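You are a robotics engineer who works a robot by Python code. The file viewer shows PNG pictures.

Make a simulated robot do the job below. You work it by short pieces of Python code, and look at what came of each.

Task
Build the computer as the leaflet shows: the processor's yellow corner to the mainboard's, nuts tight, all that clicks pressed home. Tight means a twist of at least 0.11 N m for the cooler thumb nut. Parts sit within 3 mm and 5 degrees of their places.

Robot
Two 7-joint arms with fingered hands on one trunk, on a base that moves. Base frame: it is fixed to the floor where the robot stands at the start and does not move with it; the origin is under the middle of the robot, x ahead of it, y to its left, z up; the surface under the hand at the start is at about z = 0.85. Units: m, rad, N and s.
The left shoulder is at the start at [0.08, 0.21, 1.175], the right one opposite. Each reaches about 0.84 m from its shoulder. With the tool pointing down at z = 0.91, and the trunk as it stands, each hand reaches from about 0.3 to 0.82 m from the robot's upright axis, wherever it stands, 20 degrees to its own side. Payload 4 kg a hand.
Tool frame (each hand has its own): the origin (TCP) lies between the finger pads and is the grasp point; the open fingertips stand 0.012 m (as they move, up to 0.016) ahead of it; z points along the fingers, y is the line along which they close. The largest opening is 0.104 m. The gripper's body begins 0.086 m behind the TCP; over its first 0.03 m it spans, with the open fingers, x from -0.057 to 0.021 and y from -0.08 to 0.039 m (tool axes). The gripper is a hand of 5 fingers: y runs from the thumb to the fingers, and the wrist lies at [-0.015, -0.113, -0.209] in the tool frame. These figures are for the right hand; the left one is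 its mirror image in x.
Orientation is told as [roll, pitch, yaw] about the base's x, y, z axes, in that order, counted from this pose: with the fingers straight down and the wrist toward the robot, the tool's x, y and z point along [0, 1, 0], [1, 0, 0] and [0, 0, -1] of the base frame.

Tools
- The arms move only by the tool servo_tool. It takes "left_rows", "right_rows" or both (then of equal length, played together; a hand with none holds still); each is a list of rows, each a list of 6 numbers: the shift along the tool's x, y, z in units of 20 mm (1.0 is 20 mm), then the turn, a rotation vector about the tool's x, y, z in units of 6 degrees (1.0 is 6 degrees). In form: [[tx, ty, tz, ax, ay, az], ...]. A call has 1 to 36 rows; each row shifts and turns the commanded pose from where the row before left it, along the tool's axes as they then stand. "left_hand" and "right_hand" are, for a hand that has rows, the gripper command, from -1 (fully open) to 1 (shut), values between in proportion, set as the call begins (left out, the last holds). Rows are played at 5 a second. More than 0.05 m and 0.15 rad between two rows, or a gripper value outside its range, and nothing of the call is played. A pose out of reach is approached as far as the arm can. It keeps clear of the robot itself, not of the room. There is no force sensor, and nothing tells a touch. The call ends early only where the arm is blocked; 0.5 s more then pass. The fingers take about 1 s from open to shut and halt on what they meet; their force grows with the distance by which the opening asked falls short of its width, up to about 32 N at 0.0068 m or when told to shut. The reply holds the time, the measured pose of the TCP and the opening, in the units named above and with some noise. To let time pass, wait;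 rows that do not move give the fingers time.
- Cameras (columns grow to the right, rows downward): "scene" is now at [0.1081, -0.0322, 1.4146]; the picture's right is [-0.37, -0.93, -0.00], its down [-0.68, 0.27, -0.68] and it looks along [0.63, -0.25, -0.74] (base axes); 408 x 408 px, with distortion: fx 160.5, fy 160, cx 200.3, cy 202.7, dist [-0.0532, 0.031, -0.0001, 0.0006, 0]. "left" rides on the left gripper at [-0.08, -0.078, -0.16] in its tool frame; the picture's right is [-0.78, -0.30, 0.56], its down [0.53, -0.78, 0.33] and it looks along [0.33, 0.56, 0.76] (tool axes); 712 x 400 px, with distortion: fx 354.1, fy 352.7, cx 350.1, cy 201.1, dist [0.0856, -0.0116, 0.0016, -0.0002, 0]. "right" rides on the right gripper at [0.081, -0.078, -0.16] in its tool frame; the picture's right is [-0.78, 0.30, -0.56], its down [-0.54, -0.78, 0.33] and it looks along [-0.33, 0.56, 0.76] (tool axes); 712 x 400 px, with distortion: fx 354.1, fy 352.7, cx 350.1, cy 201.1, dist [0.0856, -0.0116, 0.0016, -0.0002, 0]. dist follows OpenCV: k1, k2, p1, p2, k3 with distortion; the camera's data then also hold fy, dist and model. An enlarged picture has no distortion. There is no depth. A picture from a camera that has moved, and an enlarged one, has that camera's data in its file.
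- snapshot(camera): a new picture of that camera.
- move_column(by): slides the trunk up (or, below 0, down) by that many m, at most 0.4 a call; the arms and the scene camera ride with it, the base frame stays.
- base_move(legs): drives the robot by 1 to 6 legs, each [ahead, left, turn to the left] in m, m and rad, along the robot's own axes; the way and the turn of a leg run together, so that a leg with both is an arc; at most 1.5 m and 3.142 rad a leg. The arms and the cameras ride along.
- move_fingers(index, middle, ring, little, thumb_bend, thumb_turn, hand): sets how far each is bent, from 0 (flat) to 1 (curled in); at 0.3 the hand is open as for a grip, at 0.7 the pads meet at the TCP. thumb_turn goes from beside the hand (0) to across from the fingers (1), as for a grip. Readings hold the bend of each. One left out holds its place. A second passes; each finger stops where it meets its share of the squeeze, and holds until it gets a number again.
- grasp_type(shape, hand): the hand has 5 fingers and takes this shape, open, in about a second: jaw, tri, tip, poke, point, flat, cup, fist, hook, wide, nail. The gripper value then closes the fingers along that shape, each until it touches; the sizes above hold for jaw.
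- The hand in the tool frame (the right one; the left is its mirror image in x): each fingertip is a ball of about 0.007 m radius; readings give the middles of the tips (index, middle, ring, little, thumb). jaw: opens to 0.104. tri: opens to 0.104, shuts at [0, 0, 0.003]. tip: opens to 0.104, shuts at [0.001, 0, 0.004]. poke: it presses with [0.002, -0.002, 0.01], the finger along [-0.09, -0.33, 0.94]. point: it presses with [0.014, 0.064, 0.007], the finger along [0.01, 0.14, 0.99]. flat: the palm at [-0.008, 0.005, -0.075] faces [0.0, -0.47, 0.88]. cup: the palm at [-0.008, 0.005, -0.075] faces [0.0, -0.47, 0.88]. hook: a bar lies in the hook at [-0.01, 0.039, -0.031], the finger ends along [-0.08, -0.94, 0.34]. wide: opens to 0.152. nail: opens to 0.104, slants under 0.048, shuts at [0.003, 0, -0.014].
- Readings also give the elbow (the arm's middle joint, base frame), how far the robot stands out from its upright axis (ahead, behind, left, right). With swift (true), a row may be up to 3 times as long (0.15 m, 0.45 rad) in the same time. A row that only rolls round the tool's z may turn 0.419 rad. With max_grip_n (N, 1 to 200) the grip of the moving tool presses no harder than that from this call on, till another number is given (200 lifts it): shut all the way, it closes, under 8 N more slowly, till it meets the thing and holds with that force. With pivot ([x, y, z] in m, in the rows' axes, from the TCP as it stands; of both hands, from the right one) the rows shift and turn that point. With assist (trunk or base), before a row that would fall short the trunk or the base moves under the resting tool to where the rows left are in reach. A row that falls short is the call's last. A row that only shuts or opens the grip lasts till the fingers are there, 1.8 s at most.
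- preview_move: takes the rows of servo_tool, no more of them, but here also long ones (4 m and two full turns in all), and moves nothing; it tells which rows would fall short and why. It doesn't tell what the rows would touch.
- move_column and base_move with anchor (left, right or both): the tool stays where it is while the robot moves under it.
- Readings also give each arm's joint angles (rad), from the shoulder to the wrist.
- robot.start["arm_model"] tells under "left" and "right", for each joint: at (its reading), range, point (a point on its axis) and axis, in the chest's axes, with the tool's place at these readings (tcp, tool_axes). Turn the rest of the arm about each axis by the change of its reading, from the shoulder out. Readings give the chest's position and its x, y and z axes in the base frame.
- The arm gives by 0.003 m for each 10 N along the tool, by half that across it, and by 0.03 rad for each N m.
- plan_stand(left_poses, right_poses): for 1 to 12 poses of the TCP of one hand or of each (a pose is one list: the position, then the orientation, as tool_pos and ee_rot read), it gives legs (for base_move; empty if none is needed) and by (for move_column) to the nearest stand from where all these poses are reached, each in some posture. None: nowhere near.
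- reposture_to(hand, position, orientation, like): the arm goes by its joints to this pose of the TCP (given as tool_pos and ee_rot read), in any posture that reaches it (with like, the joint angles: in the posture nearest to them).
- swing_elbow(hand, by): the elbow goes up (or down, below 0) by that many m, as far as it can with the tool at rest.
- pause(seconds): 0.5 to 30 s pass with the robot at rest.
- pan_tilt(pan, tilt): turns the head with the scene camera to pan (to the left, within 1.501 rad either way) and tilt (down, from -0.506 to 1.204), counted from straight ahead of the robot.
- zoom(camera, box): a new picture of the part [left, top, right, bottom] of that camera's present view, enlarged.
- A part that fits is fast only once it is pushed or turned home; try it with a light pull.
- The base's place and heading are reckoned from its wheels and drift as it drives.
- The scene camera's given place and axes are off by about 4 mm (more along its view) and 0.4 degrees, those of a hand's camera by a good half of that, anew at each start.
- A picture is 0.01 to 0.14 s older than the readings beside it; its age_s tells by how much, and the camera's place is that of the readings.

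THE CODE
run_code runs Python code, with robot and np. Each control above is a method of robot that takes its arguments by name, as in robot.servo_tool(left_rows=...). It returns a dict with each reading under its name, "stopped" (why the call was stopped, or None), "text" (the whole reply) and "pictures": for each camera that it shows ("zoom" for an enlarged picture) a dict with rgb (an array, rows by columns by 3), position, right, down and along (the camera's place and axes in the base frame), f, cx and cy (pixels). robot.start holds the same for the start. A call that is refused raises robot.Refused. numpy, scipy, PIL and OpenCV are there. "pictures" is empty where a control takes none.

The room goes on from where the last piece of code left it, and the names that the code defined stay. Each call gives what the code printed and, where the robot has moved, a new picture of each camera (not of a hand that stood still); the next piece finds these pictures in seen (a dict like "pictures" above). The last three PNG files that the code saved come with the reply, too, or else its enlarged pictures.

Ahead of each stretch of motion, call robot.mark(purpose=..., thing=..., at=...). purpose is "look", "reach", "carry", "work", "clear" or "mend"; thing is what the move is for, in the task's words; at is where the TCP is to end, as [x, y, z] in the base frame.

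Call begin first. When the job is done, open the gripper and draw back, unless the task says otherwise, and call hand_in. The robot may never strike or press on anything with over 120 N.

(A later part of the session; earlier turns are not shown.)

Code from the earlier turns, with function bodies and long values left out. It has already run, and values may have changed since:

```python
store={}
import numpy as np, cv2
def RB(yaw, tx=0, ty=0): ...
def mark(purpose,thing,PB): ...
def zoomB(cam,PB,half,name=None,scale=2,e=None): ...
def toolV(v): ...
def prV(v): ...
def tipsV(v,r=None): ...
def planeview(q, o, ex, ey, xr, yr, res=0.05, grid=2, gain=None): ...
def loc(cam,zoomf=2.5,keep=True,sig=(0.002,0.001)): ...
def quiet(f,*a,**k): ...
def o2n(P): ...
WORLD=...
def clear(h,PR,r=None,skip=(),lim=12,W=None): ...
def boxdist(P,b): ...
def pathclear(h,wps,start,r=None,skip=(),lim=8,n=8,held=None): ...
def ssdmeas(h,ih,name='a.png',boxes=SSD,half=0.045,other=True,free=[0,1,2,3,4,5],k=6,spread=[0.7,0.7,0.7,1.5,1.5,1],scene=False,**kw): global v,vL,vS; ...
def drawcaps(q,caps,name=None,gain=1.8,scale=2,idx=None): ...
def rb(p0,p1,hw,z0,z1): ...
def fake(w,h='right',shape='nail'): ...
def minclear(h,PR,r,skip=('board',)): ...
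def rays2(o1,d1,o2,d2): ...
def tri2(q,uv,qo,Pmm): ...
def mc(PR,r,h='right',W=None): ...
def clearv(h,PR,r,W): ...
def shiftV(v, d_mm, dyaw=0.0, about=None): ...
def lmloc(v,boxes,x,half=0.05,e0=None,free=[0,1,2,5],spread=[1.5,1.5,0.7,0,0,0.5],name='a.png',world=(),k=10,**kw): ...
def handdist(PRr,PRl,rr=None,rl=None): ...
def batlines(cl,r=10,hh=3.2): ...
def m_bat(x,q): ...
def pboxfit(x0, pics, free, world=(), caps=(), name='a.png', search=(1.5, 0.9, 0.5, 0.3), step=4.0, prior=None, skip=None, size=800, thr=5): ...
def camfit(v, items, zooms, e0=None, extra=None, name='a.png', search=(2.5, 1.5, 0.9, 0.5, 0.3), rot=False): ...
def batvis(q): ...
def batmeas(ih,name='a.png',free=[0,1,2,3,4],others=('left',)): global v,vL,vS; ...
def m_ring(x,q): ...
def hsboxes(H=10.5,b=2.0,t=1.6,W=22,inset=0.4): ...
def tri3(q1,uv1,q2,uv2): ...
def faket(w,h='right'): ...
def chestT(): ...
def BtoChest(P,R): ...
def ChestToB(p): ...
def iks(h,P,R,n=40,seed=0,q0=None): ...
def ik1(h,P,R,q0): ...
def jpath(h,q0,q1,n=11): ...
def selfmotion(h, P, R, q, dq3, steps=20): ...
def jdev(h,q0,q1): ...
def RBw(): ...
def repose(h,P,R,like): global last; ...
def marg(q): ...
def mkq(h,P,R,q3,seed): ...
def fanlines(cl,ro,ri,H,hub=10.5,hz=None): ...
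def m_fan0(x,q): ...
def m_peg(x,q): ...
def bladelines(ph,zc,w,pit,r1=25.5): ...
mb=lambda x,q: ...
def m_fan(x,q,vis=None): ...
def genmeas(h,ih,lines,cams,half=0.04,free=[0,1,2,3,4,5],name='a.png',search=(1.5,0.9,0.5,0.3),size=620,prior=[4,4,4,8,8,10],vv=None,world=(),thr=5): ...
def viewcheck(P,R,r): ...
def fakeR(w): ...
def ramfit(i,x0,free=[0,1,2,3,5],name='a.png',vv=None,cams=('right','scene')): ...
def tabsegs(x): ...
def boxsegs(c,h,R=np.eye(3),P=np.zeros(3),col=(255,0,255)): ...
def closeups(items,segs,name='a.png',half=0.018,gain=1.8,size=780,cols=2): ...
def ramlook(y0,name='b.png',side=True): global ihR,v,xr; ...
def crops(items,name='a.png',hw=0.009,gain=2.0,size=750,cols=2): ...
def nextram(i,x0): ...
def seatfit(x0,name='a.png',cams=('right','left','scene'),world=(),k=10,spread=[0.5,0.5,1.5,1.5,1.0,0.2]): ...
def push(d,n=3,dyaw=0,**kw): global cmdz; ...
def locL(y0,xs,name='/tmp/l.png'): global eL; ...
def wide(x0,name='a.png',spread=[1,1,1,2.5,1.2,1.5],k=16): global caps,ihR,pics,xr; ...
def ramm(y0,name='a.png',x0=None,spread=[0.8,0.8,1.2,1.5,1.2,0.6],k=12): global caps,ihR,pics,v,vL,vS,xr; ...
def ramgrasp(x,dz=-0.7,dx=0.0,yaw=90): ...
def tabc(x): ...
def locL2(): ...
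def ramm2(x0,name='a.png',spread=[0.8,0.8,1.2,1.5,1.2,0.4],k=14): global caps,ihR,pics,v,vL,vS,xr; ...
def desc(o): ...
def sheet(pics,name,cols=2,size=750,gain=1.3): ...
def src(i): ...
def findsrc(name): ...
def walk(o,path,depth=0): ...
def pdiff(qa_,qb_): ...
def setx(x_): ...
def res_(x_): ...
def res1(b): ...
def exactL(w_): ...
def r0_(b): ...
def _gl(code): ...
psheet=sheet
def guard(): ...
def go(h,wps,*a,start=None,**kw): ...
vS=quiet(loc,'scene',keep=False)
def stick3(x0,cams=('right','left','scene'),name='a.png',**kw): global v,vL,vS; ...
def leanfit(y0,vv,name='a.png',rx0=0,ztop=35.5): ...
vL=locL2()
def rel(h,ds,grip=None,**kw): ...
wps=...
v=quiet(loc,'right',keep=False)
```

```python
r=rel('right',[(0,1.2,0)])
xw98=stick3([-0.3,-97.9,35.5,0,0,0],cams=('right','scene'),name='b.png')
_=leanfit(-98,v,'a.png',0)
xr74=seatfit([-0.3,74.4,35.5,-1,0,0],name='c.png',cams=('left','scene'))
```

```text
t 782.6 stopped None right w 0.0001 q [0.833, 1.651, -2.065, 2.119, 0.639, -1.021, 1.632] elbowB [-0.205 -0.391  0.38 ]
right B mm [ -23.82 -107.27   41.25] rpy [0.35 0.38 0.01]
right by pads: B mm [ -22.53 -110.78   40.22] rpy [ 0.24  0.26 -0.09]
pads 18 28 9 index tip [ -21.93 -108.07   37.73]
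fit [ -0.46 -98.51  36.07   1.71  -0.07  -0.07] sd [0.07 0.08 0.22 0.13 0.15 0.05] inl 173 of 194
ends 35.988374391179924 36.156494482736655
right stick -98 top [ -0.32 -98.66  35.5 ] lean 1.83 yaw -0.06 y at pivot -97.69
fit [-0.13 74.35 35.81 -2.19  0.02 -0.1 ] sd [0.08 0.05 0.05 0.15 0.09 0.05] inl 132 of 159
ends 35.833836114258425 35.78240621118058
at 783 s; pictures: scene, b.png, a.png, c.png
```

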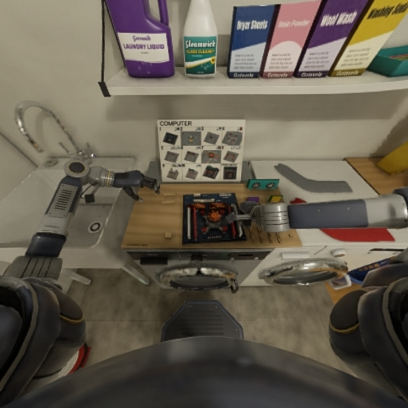

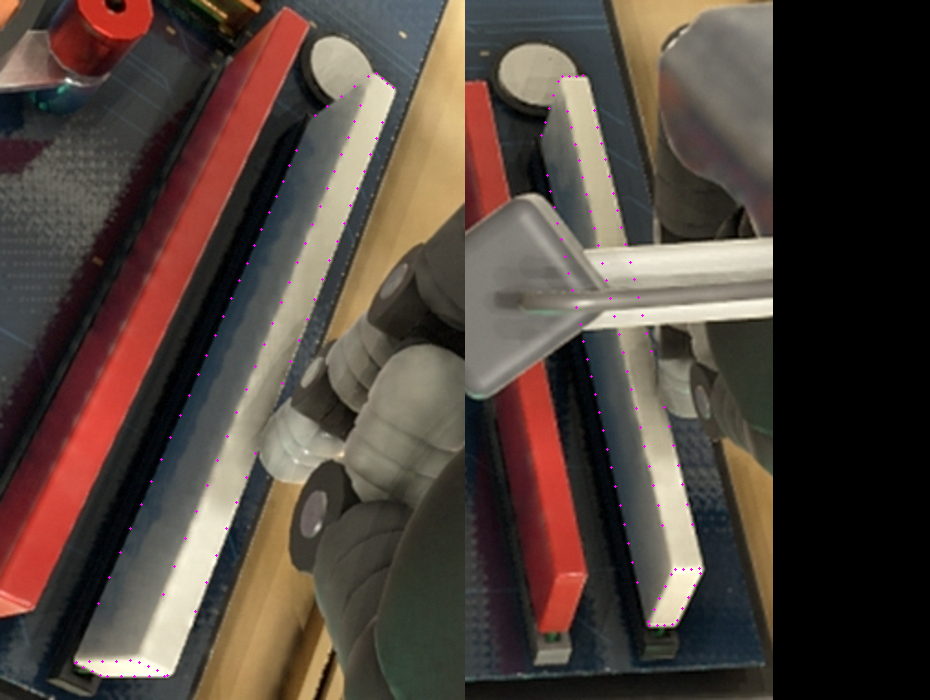

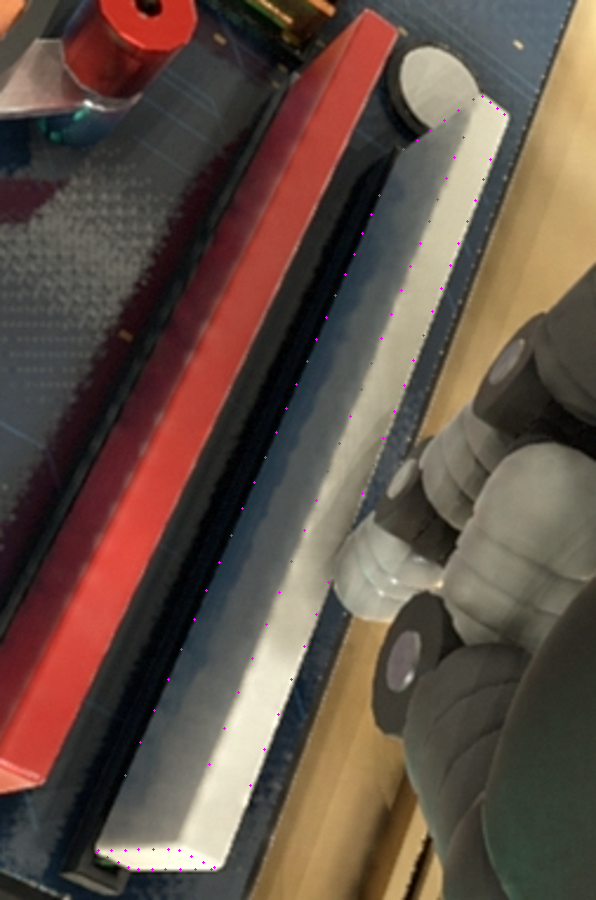

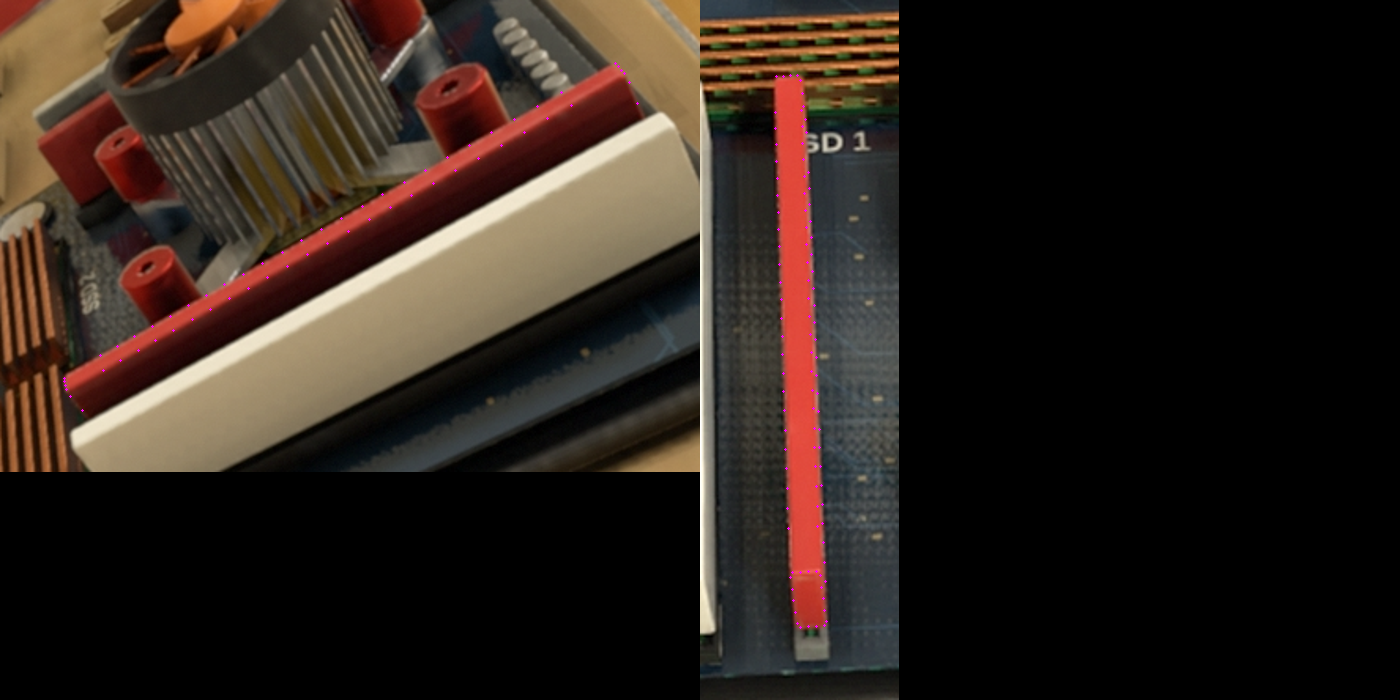

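```python
WORLD['seat-98']=(np.array([-0.3,-98.3,21.5]),np.array([66.4,3.5,14.3]),0.0)
_=seatfit([-0.3,-73.8,35.5,0,0,0],name=None,cams=('right','scene'))
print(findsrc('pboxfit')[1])
qs1=zoomB('scene',[0.124,0.03,0.008],0.055,None,2,e=vS['e']); qs2=zoomB('scene',[0.16,0.06,0.008],0.03,None,2,e=vS['e']); qs3=zoomB('scene',[0.157,-0.07,0.008],0.035,None,2,e=vS['e'])
qr3=zoomB('right',[0.157,-0.07,0.008],0.035,None,2,e=v['e']); qr1=zoomB('right',[0.124,0.01,0.008],0.05,None,2,e=v['e'])
ql1=zoomB('left',[0.124,0.03,0.008],0.05,None,2,e=vL['e']); ql2=zoomB('left',[0.16,0.06,0.008],0.025,None,2,e=vL['e']); ql3=zoomB('left',[0.157,-0.07,0.008],0.035,None,2,e=vL['e'])
store['slots3']=[qs1,qs2,qs3,qr3,qr1,ql1,ql2,ql3]
Ls,Ls2,Rs=store['L_slots'],store['L_slots2'],store['R_slots']
wl=[(WORLD[k_][0],WORLD[k_][1],0.0) for k_ in ('hs1','hs2')]
xs1=pboxfit([123.8,30.2,11,90,94.4,7.6,11],[Ls[2],Ls2[2],Rs[0],qs1],[0,1,2,3,4,5],wl,name='a.png',size=700)
xs2=pboxfit([159.8,59.8,11,90,31,7.8,11],[Ls[3],Ls2[3],Rs[0],qs2],[0,1,2,3,4,5],wl,name='b.png',size=700)
xs3=pboxfit([157,-70,11,90,52,12,11],[Ls[4],Ls2[4],qr3,qs3],[0,1,2,3,4,5],wl,name='c.png',size=700,search=(2.5,1.5,0.9,0.5,0.3))
```

```text
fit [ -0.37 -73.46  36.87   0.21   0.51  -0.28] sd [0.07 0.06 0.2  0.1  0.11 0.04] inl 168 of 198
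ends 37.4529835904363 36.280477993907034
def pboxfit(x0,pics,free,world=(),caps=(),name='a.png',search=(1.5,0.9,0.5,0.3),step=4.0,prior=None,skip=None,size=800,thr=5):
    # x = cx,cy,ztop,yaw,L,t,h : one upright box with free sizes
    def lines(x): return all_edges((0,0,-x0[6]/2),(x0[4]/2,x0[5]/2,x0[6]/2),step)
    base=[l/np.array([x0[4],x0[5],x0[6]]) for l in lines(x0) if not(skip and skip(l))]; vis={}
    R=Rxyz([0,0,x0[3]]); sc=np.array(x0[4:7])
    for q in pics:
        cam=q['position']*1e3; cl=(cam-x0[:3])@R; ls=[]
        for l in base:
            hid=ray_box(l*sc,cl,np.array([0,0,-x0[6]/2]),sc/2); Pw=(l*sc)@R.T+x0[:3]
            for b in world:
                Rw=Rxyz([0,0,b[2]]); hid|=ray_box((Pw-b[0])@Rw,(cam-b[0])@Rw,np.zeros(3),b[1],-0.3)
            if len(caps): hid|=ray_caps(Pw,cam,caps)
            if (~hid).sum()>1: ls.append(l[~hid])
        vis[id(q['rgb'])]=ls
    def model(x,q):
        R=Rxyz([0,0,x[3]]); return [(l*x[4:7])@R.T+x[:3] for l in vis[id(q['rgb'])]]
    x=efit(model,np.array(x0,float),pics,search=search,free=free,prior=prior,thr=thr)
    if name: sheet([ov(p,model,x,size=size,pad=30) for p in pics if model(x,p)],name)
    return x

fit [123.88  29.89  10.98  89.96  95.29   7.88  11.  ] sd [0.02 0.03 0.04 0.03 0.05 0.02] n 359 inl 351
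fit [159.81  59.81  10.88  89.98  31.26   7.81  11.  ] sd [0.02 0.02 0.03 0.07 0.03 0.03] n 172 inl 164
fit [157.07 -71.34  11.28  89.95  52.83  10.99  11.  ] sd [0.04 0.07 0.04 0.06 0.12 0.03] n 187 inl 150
at 783 s; pictures: a.png, b.png, c.png
```

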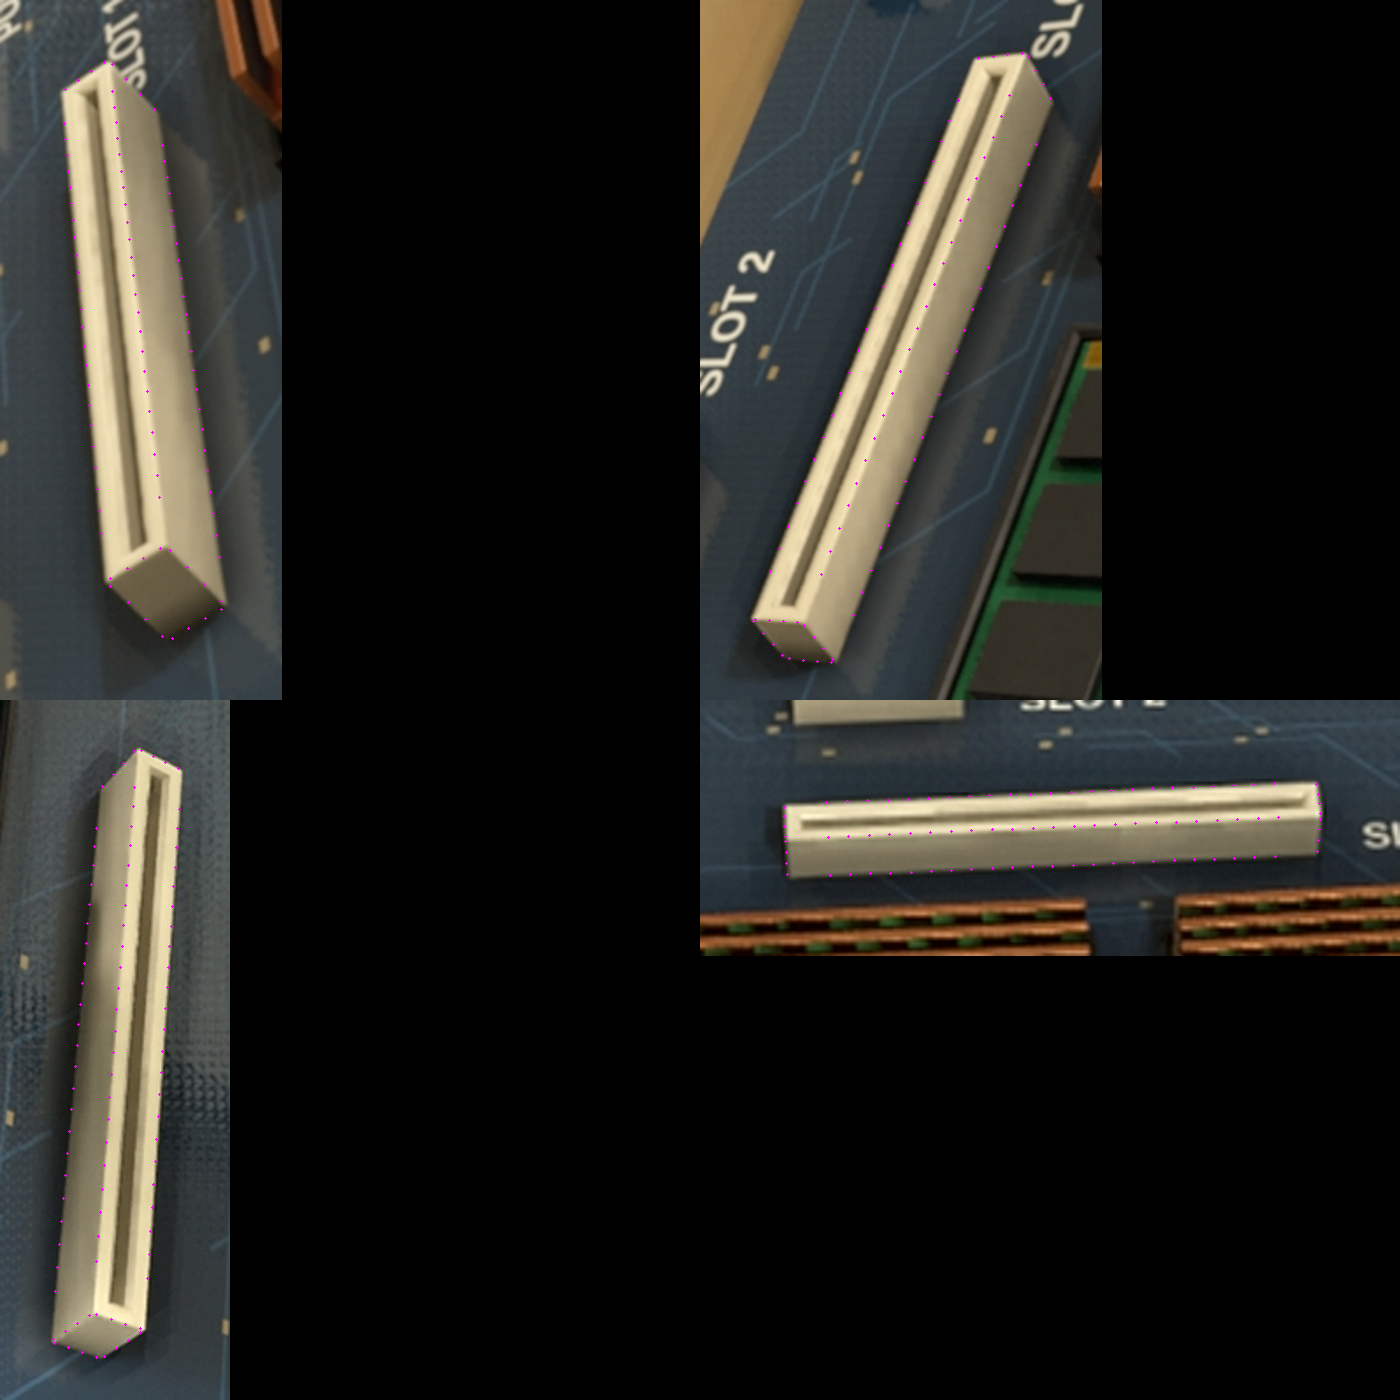

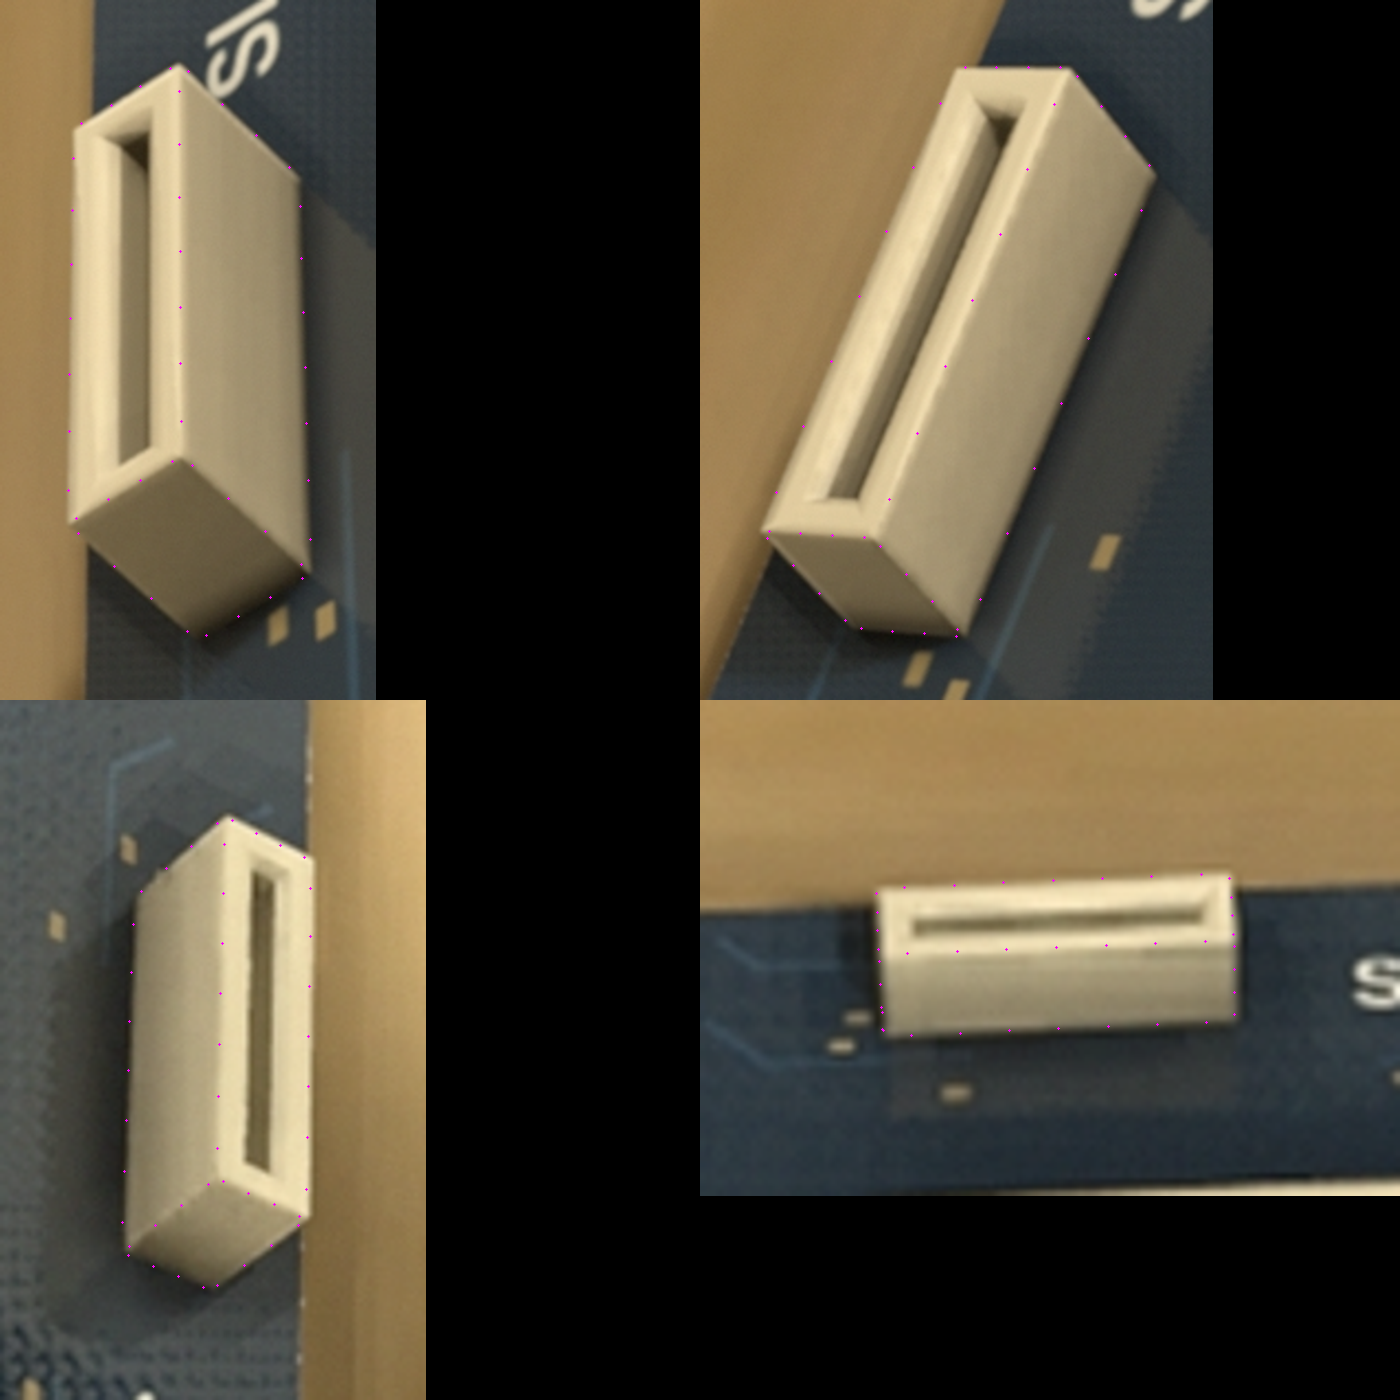

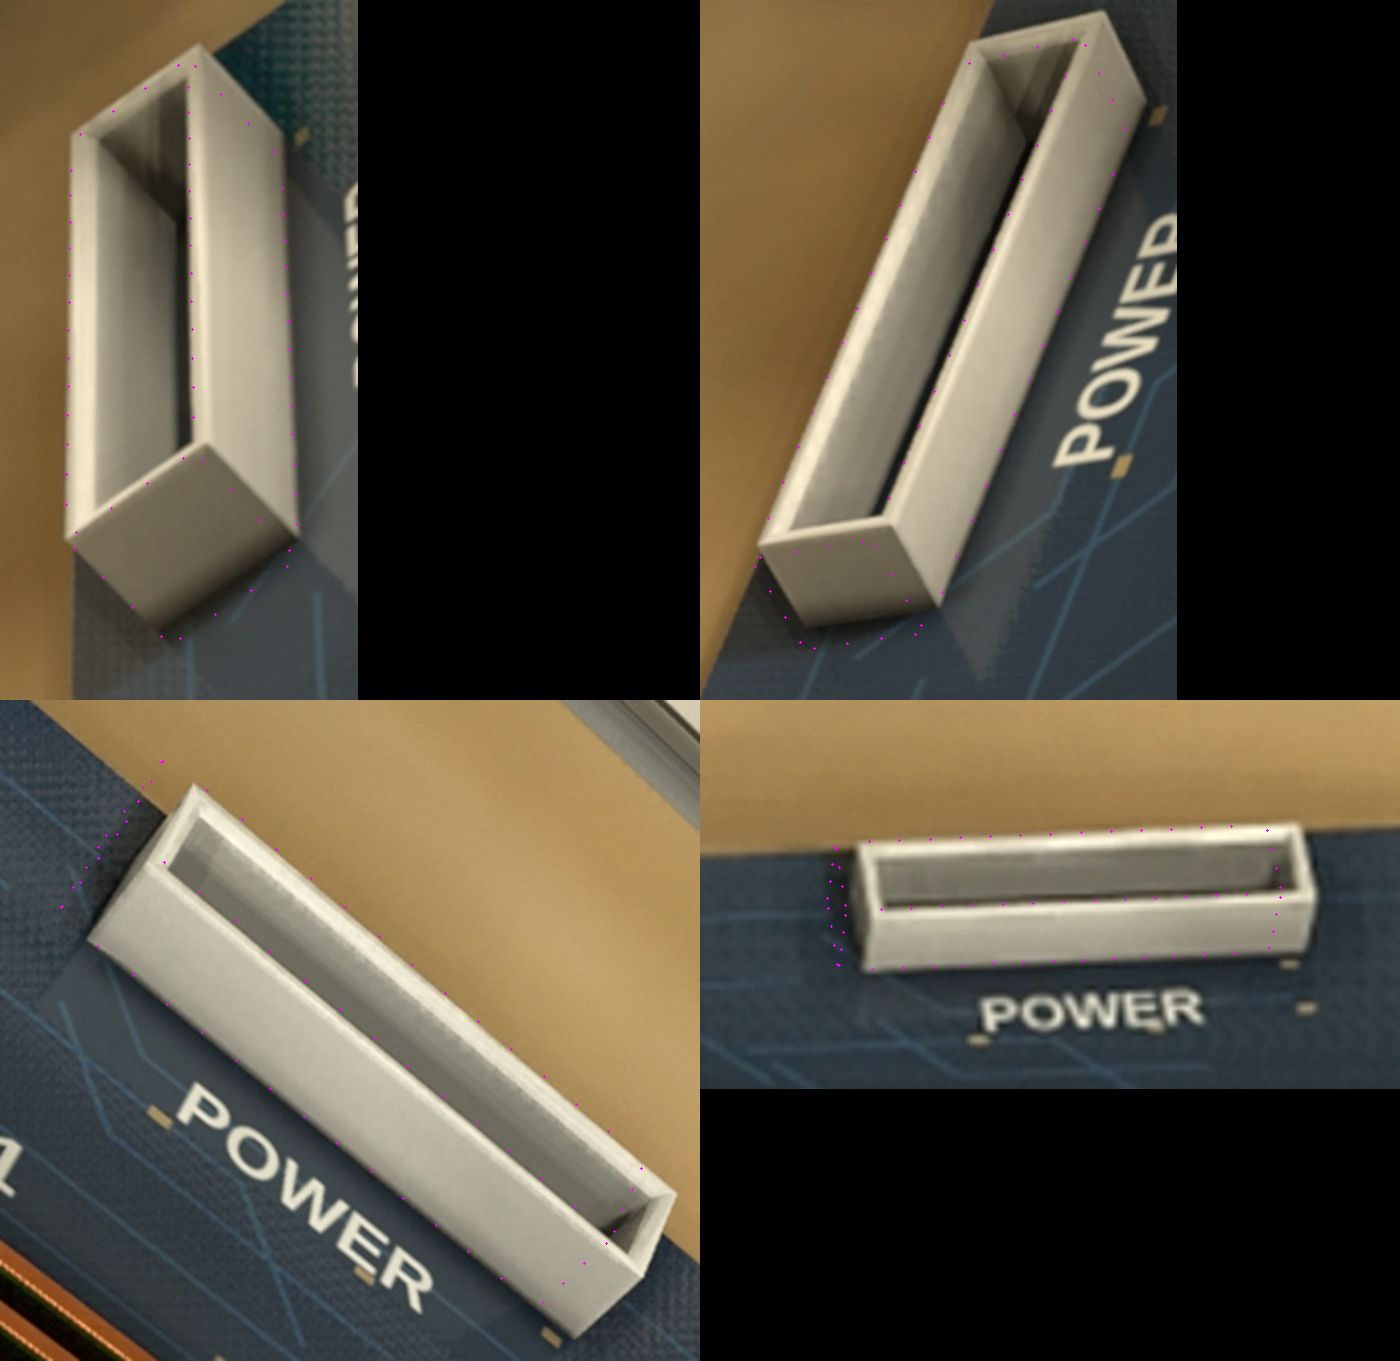

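```python
xs3=pboxfit([156.3,-75,11,90,53,12.6,11],[Ls[4],Ls2[4],qr3,qs3],[0,1,2,3,4,5],wl,name='c.png',size=600,search=(1.2,0.7,0.5,0.3))
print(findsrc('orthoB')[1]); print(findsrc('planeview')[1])
ims=[planeview(q_,np.array([0,0,11.]),np.array([0,-1.,0]),np.array([1.,0,0]),xr_,yr_,res=0.06) for q_,xr_,yr_ in [(Ls2[3],(-80,-40),(152,168)),(Ls2[4],(45,105),(146,166)),(Rs[0],(-80,-40),(152,168)),(qr3,(45,105),(146,166))]]
sheet(ims,'a.png')
```

```text
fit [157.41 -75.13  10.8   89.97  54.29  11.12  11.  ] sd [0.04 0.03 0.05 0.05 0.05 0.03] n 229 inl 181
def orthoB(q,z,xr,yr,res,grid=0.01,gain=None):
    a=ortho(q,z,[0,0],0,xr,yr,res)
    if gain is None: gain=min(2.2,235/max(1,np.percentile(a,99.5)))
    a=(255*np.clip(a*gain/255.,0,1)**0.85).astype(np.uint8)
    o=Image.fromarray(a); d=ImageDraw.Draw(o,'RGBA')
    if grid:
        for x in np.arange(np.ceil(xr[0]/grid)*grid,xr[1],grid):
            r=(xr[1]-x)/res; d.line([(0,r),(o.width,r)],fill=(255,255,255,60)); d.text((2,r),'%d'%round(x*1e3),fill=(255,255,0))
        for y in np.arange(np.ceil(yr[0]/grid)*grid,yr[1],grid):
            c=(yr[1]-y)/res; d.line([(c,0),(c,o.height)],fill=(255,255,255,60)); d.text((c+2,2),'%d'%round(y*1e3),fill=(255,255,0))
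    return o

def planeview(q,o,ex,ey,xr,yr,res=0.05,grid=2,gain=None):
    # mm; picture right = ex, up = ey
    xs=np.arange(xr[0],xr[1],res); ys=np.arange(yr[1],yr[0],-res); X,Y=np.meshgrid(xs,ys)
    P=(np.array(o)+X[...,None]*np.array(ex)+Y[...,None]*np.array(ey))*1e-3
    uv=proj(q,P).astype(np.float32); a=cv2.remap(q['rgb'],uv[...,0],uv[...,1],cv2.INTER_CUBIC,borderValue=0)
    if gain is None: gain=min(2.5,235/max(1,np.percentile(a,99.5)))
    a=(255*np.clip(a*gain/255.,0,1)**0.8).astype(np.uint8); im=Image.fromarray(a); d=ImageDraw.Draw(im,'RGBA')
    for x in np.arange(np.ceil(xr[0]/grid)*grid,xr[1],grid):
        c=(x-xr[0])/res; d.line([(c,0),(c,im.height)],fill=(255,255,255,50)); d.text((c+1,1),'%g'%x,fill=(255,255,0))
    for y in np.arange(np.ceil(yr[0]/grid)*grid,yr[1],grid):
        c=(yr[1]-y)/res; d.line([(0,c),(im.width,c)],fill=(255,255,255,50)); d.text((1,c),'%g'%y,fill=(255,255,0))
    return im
at 783 s; pictures: c.png, a.png
```

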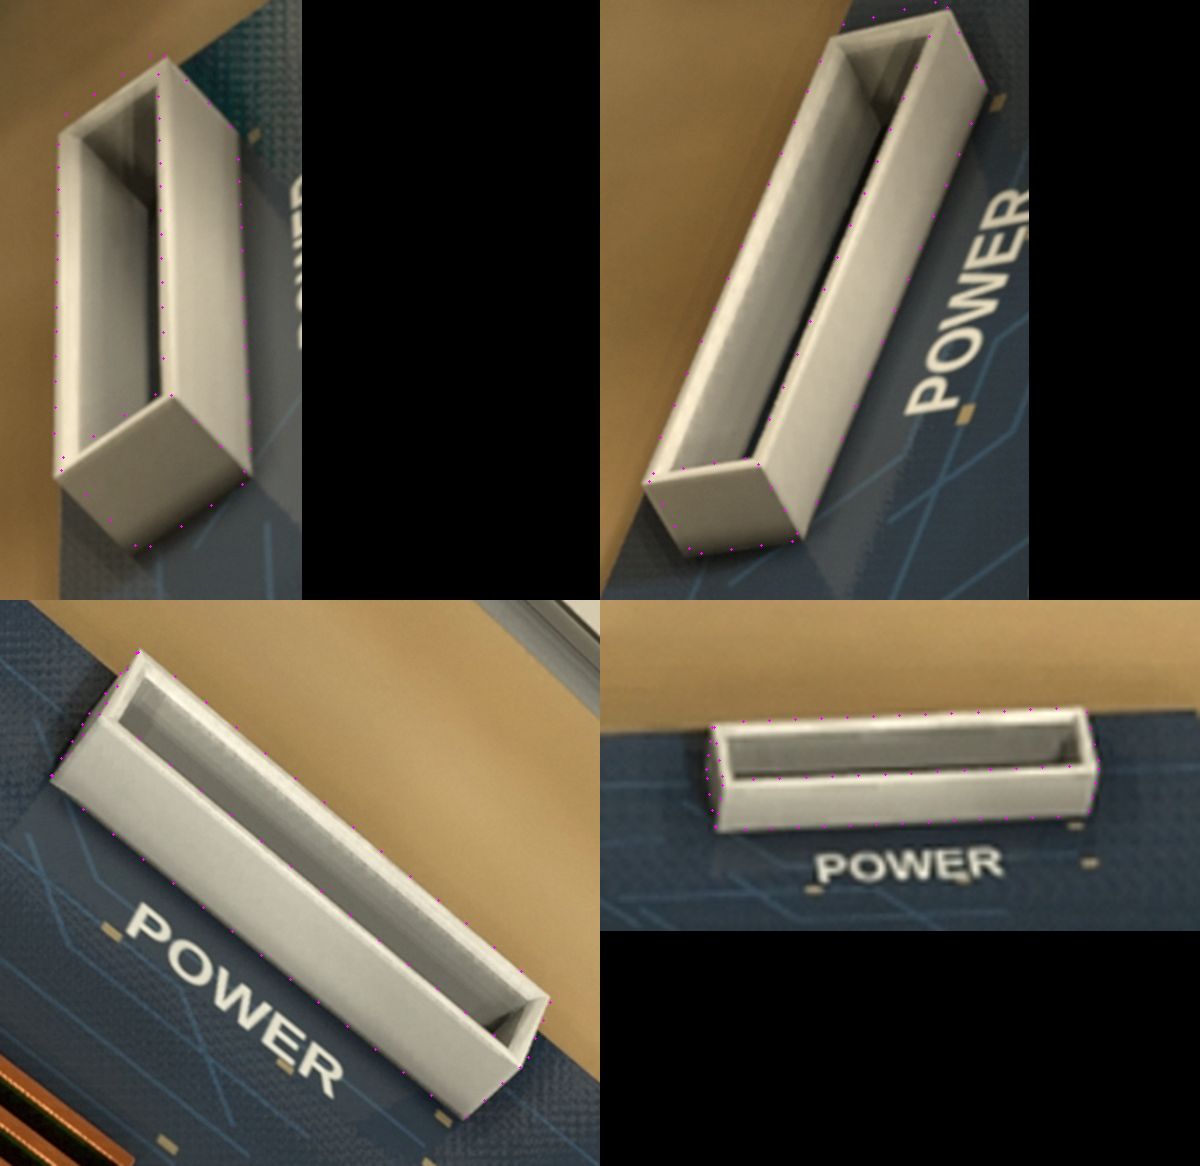

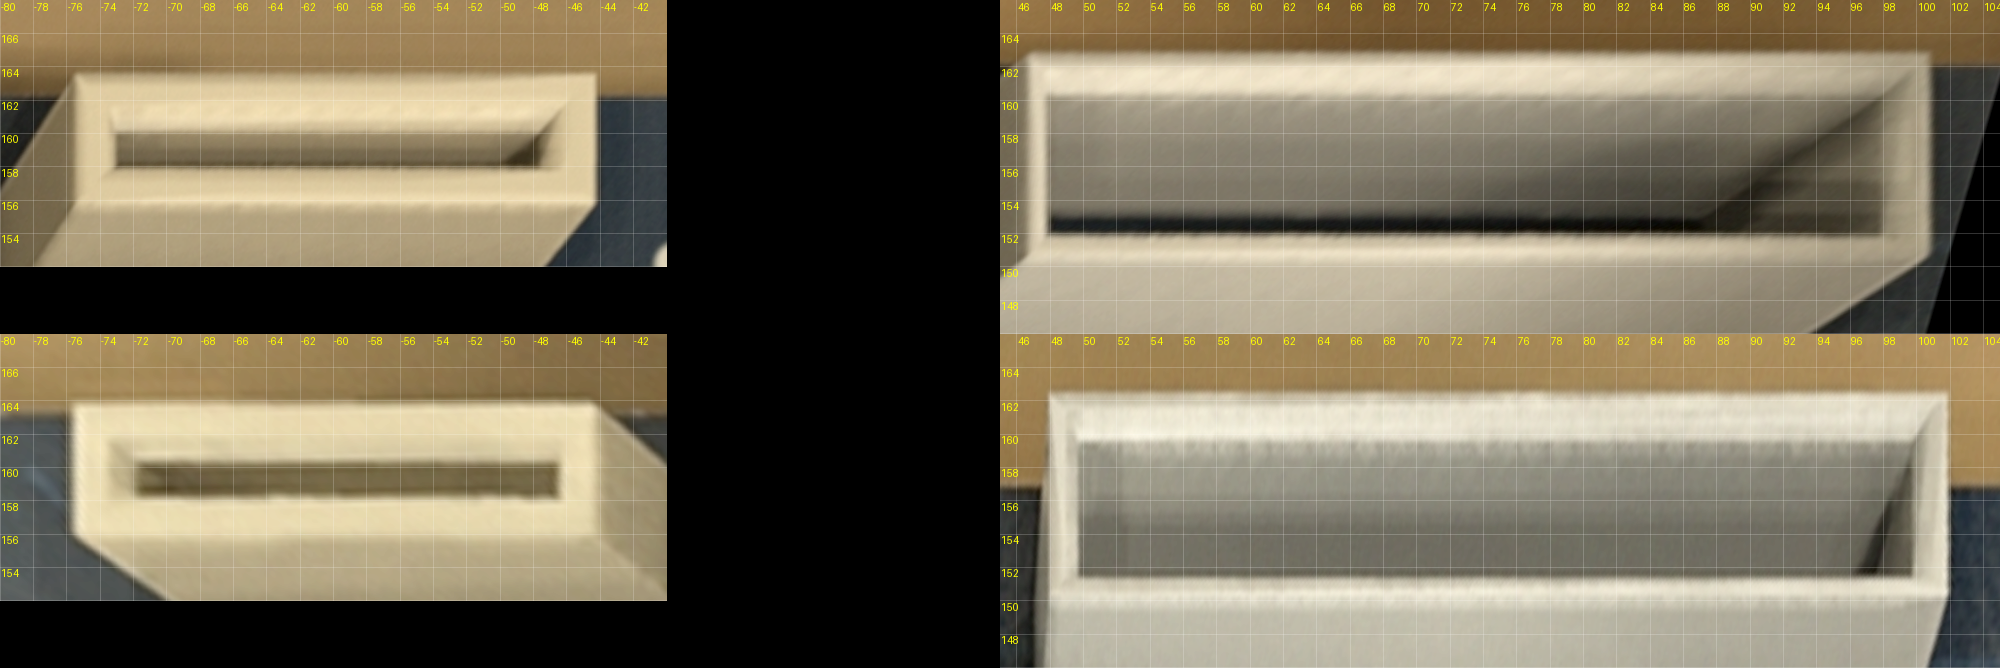

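```python
xs3=pboxfit([156.9,-75.1,10,90,54.2,12.2,10],[Ls[4],Ls2[4],qr3,qs3],[0,1,2,3,4,5],wl,name='c.png',size=500,search=(0.5,0.4,0.3))
SL1=np.array([123.9,29.9,11.0]); SL2=np.array([159.8,59.8,10.9]); SPW=np.array([xs3[0],xs3[1],10.0])
WORLD['power']=(np.array([xs3[0],xs3[1],5.]),np.array([6.1,27.1,5]),0.0)
qc_s=zoomB('scene',[0.11,-0.30,0.015],0.045,None,2,e=vS['e']); qp_s=zoomB('scene',[0.116,-0.198,0.005],0.04,None,2,e=vS['e']); qg_s=zoomB('scene',[0.195,-0.26,0.02],0.09,None,2,e=vS['e']); qg_r=zoomB('right',[0.195,-0.26,0.025],0.08,None,2,e=v['e'])
psheet([qc_s,qp_s,qg_s,qg_r],'a.png'); psheet([store['R_ssdB'],store['R_bat'],store['S_mid'],store['S_ram']],'b.png')
```

```text
fit [157.79 -75.14   9.81  89.91  54.27  12.17  10.  ] sd [0.02 0.02 0.03 0.04 0.04 0.03] n 239 inl 186
at 783 s; pictures: c.png, a.png, b.png
```

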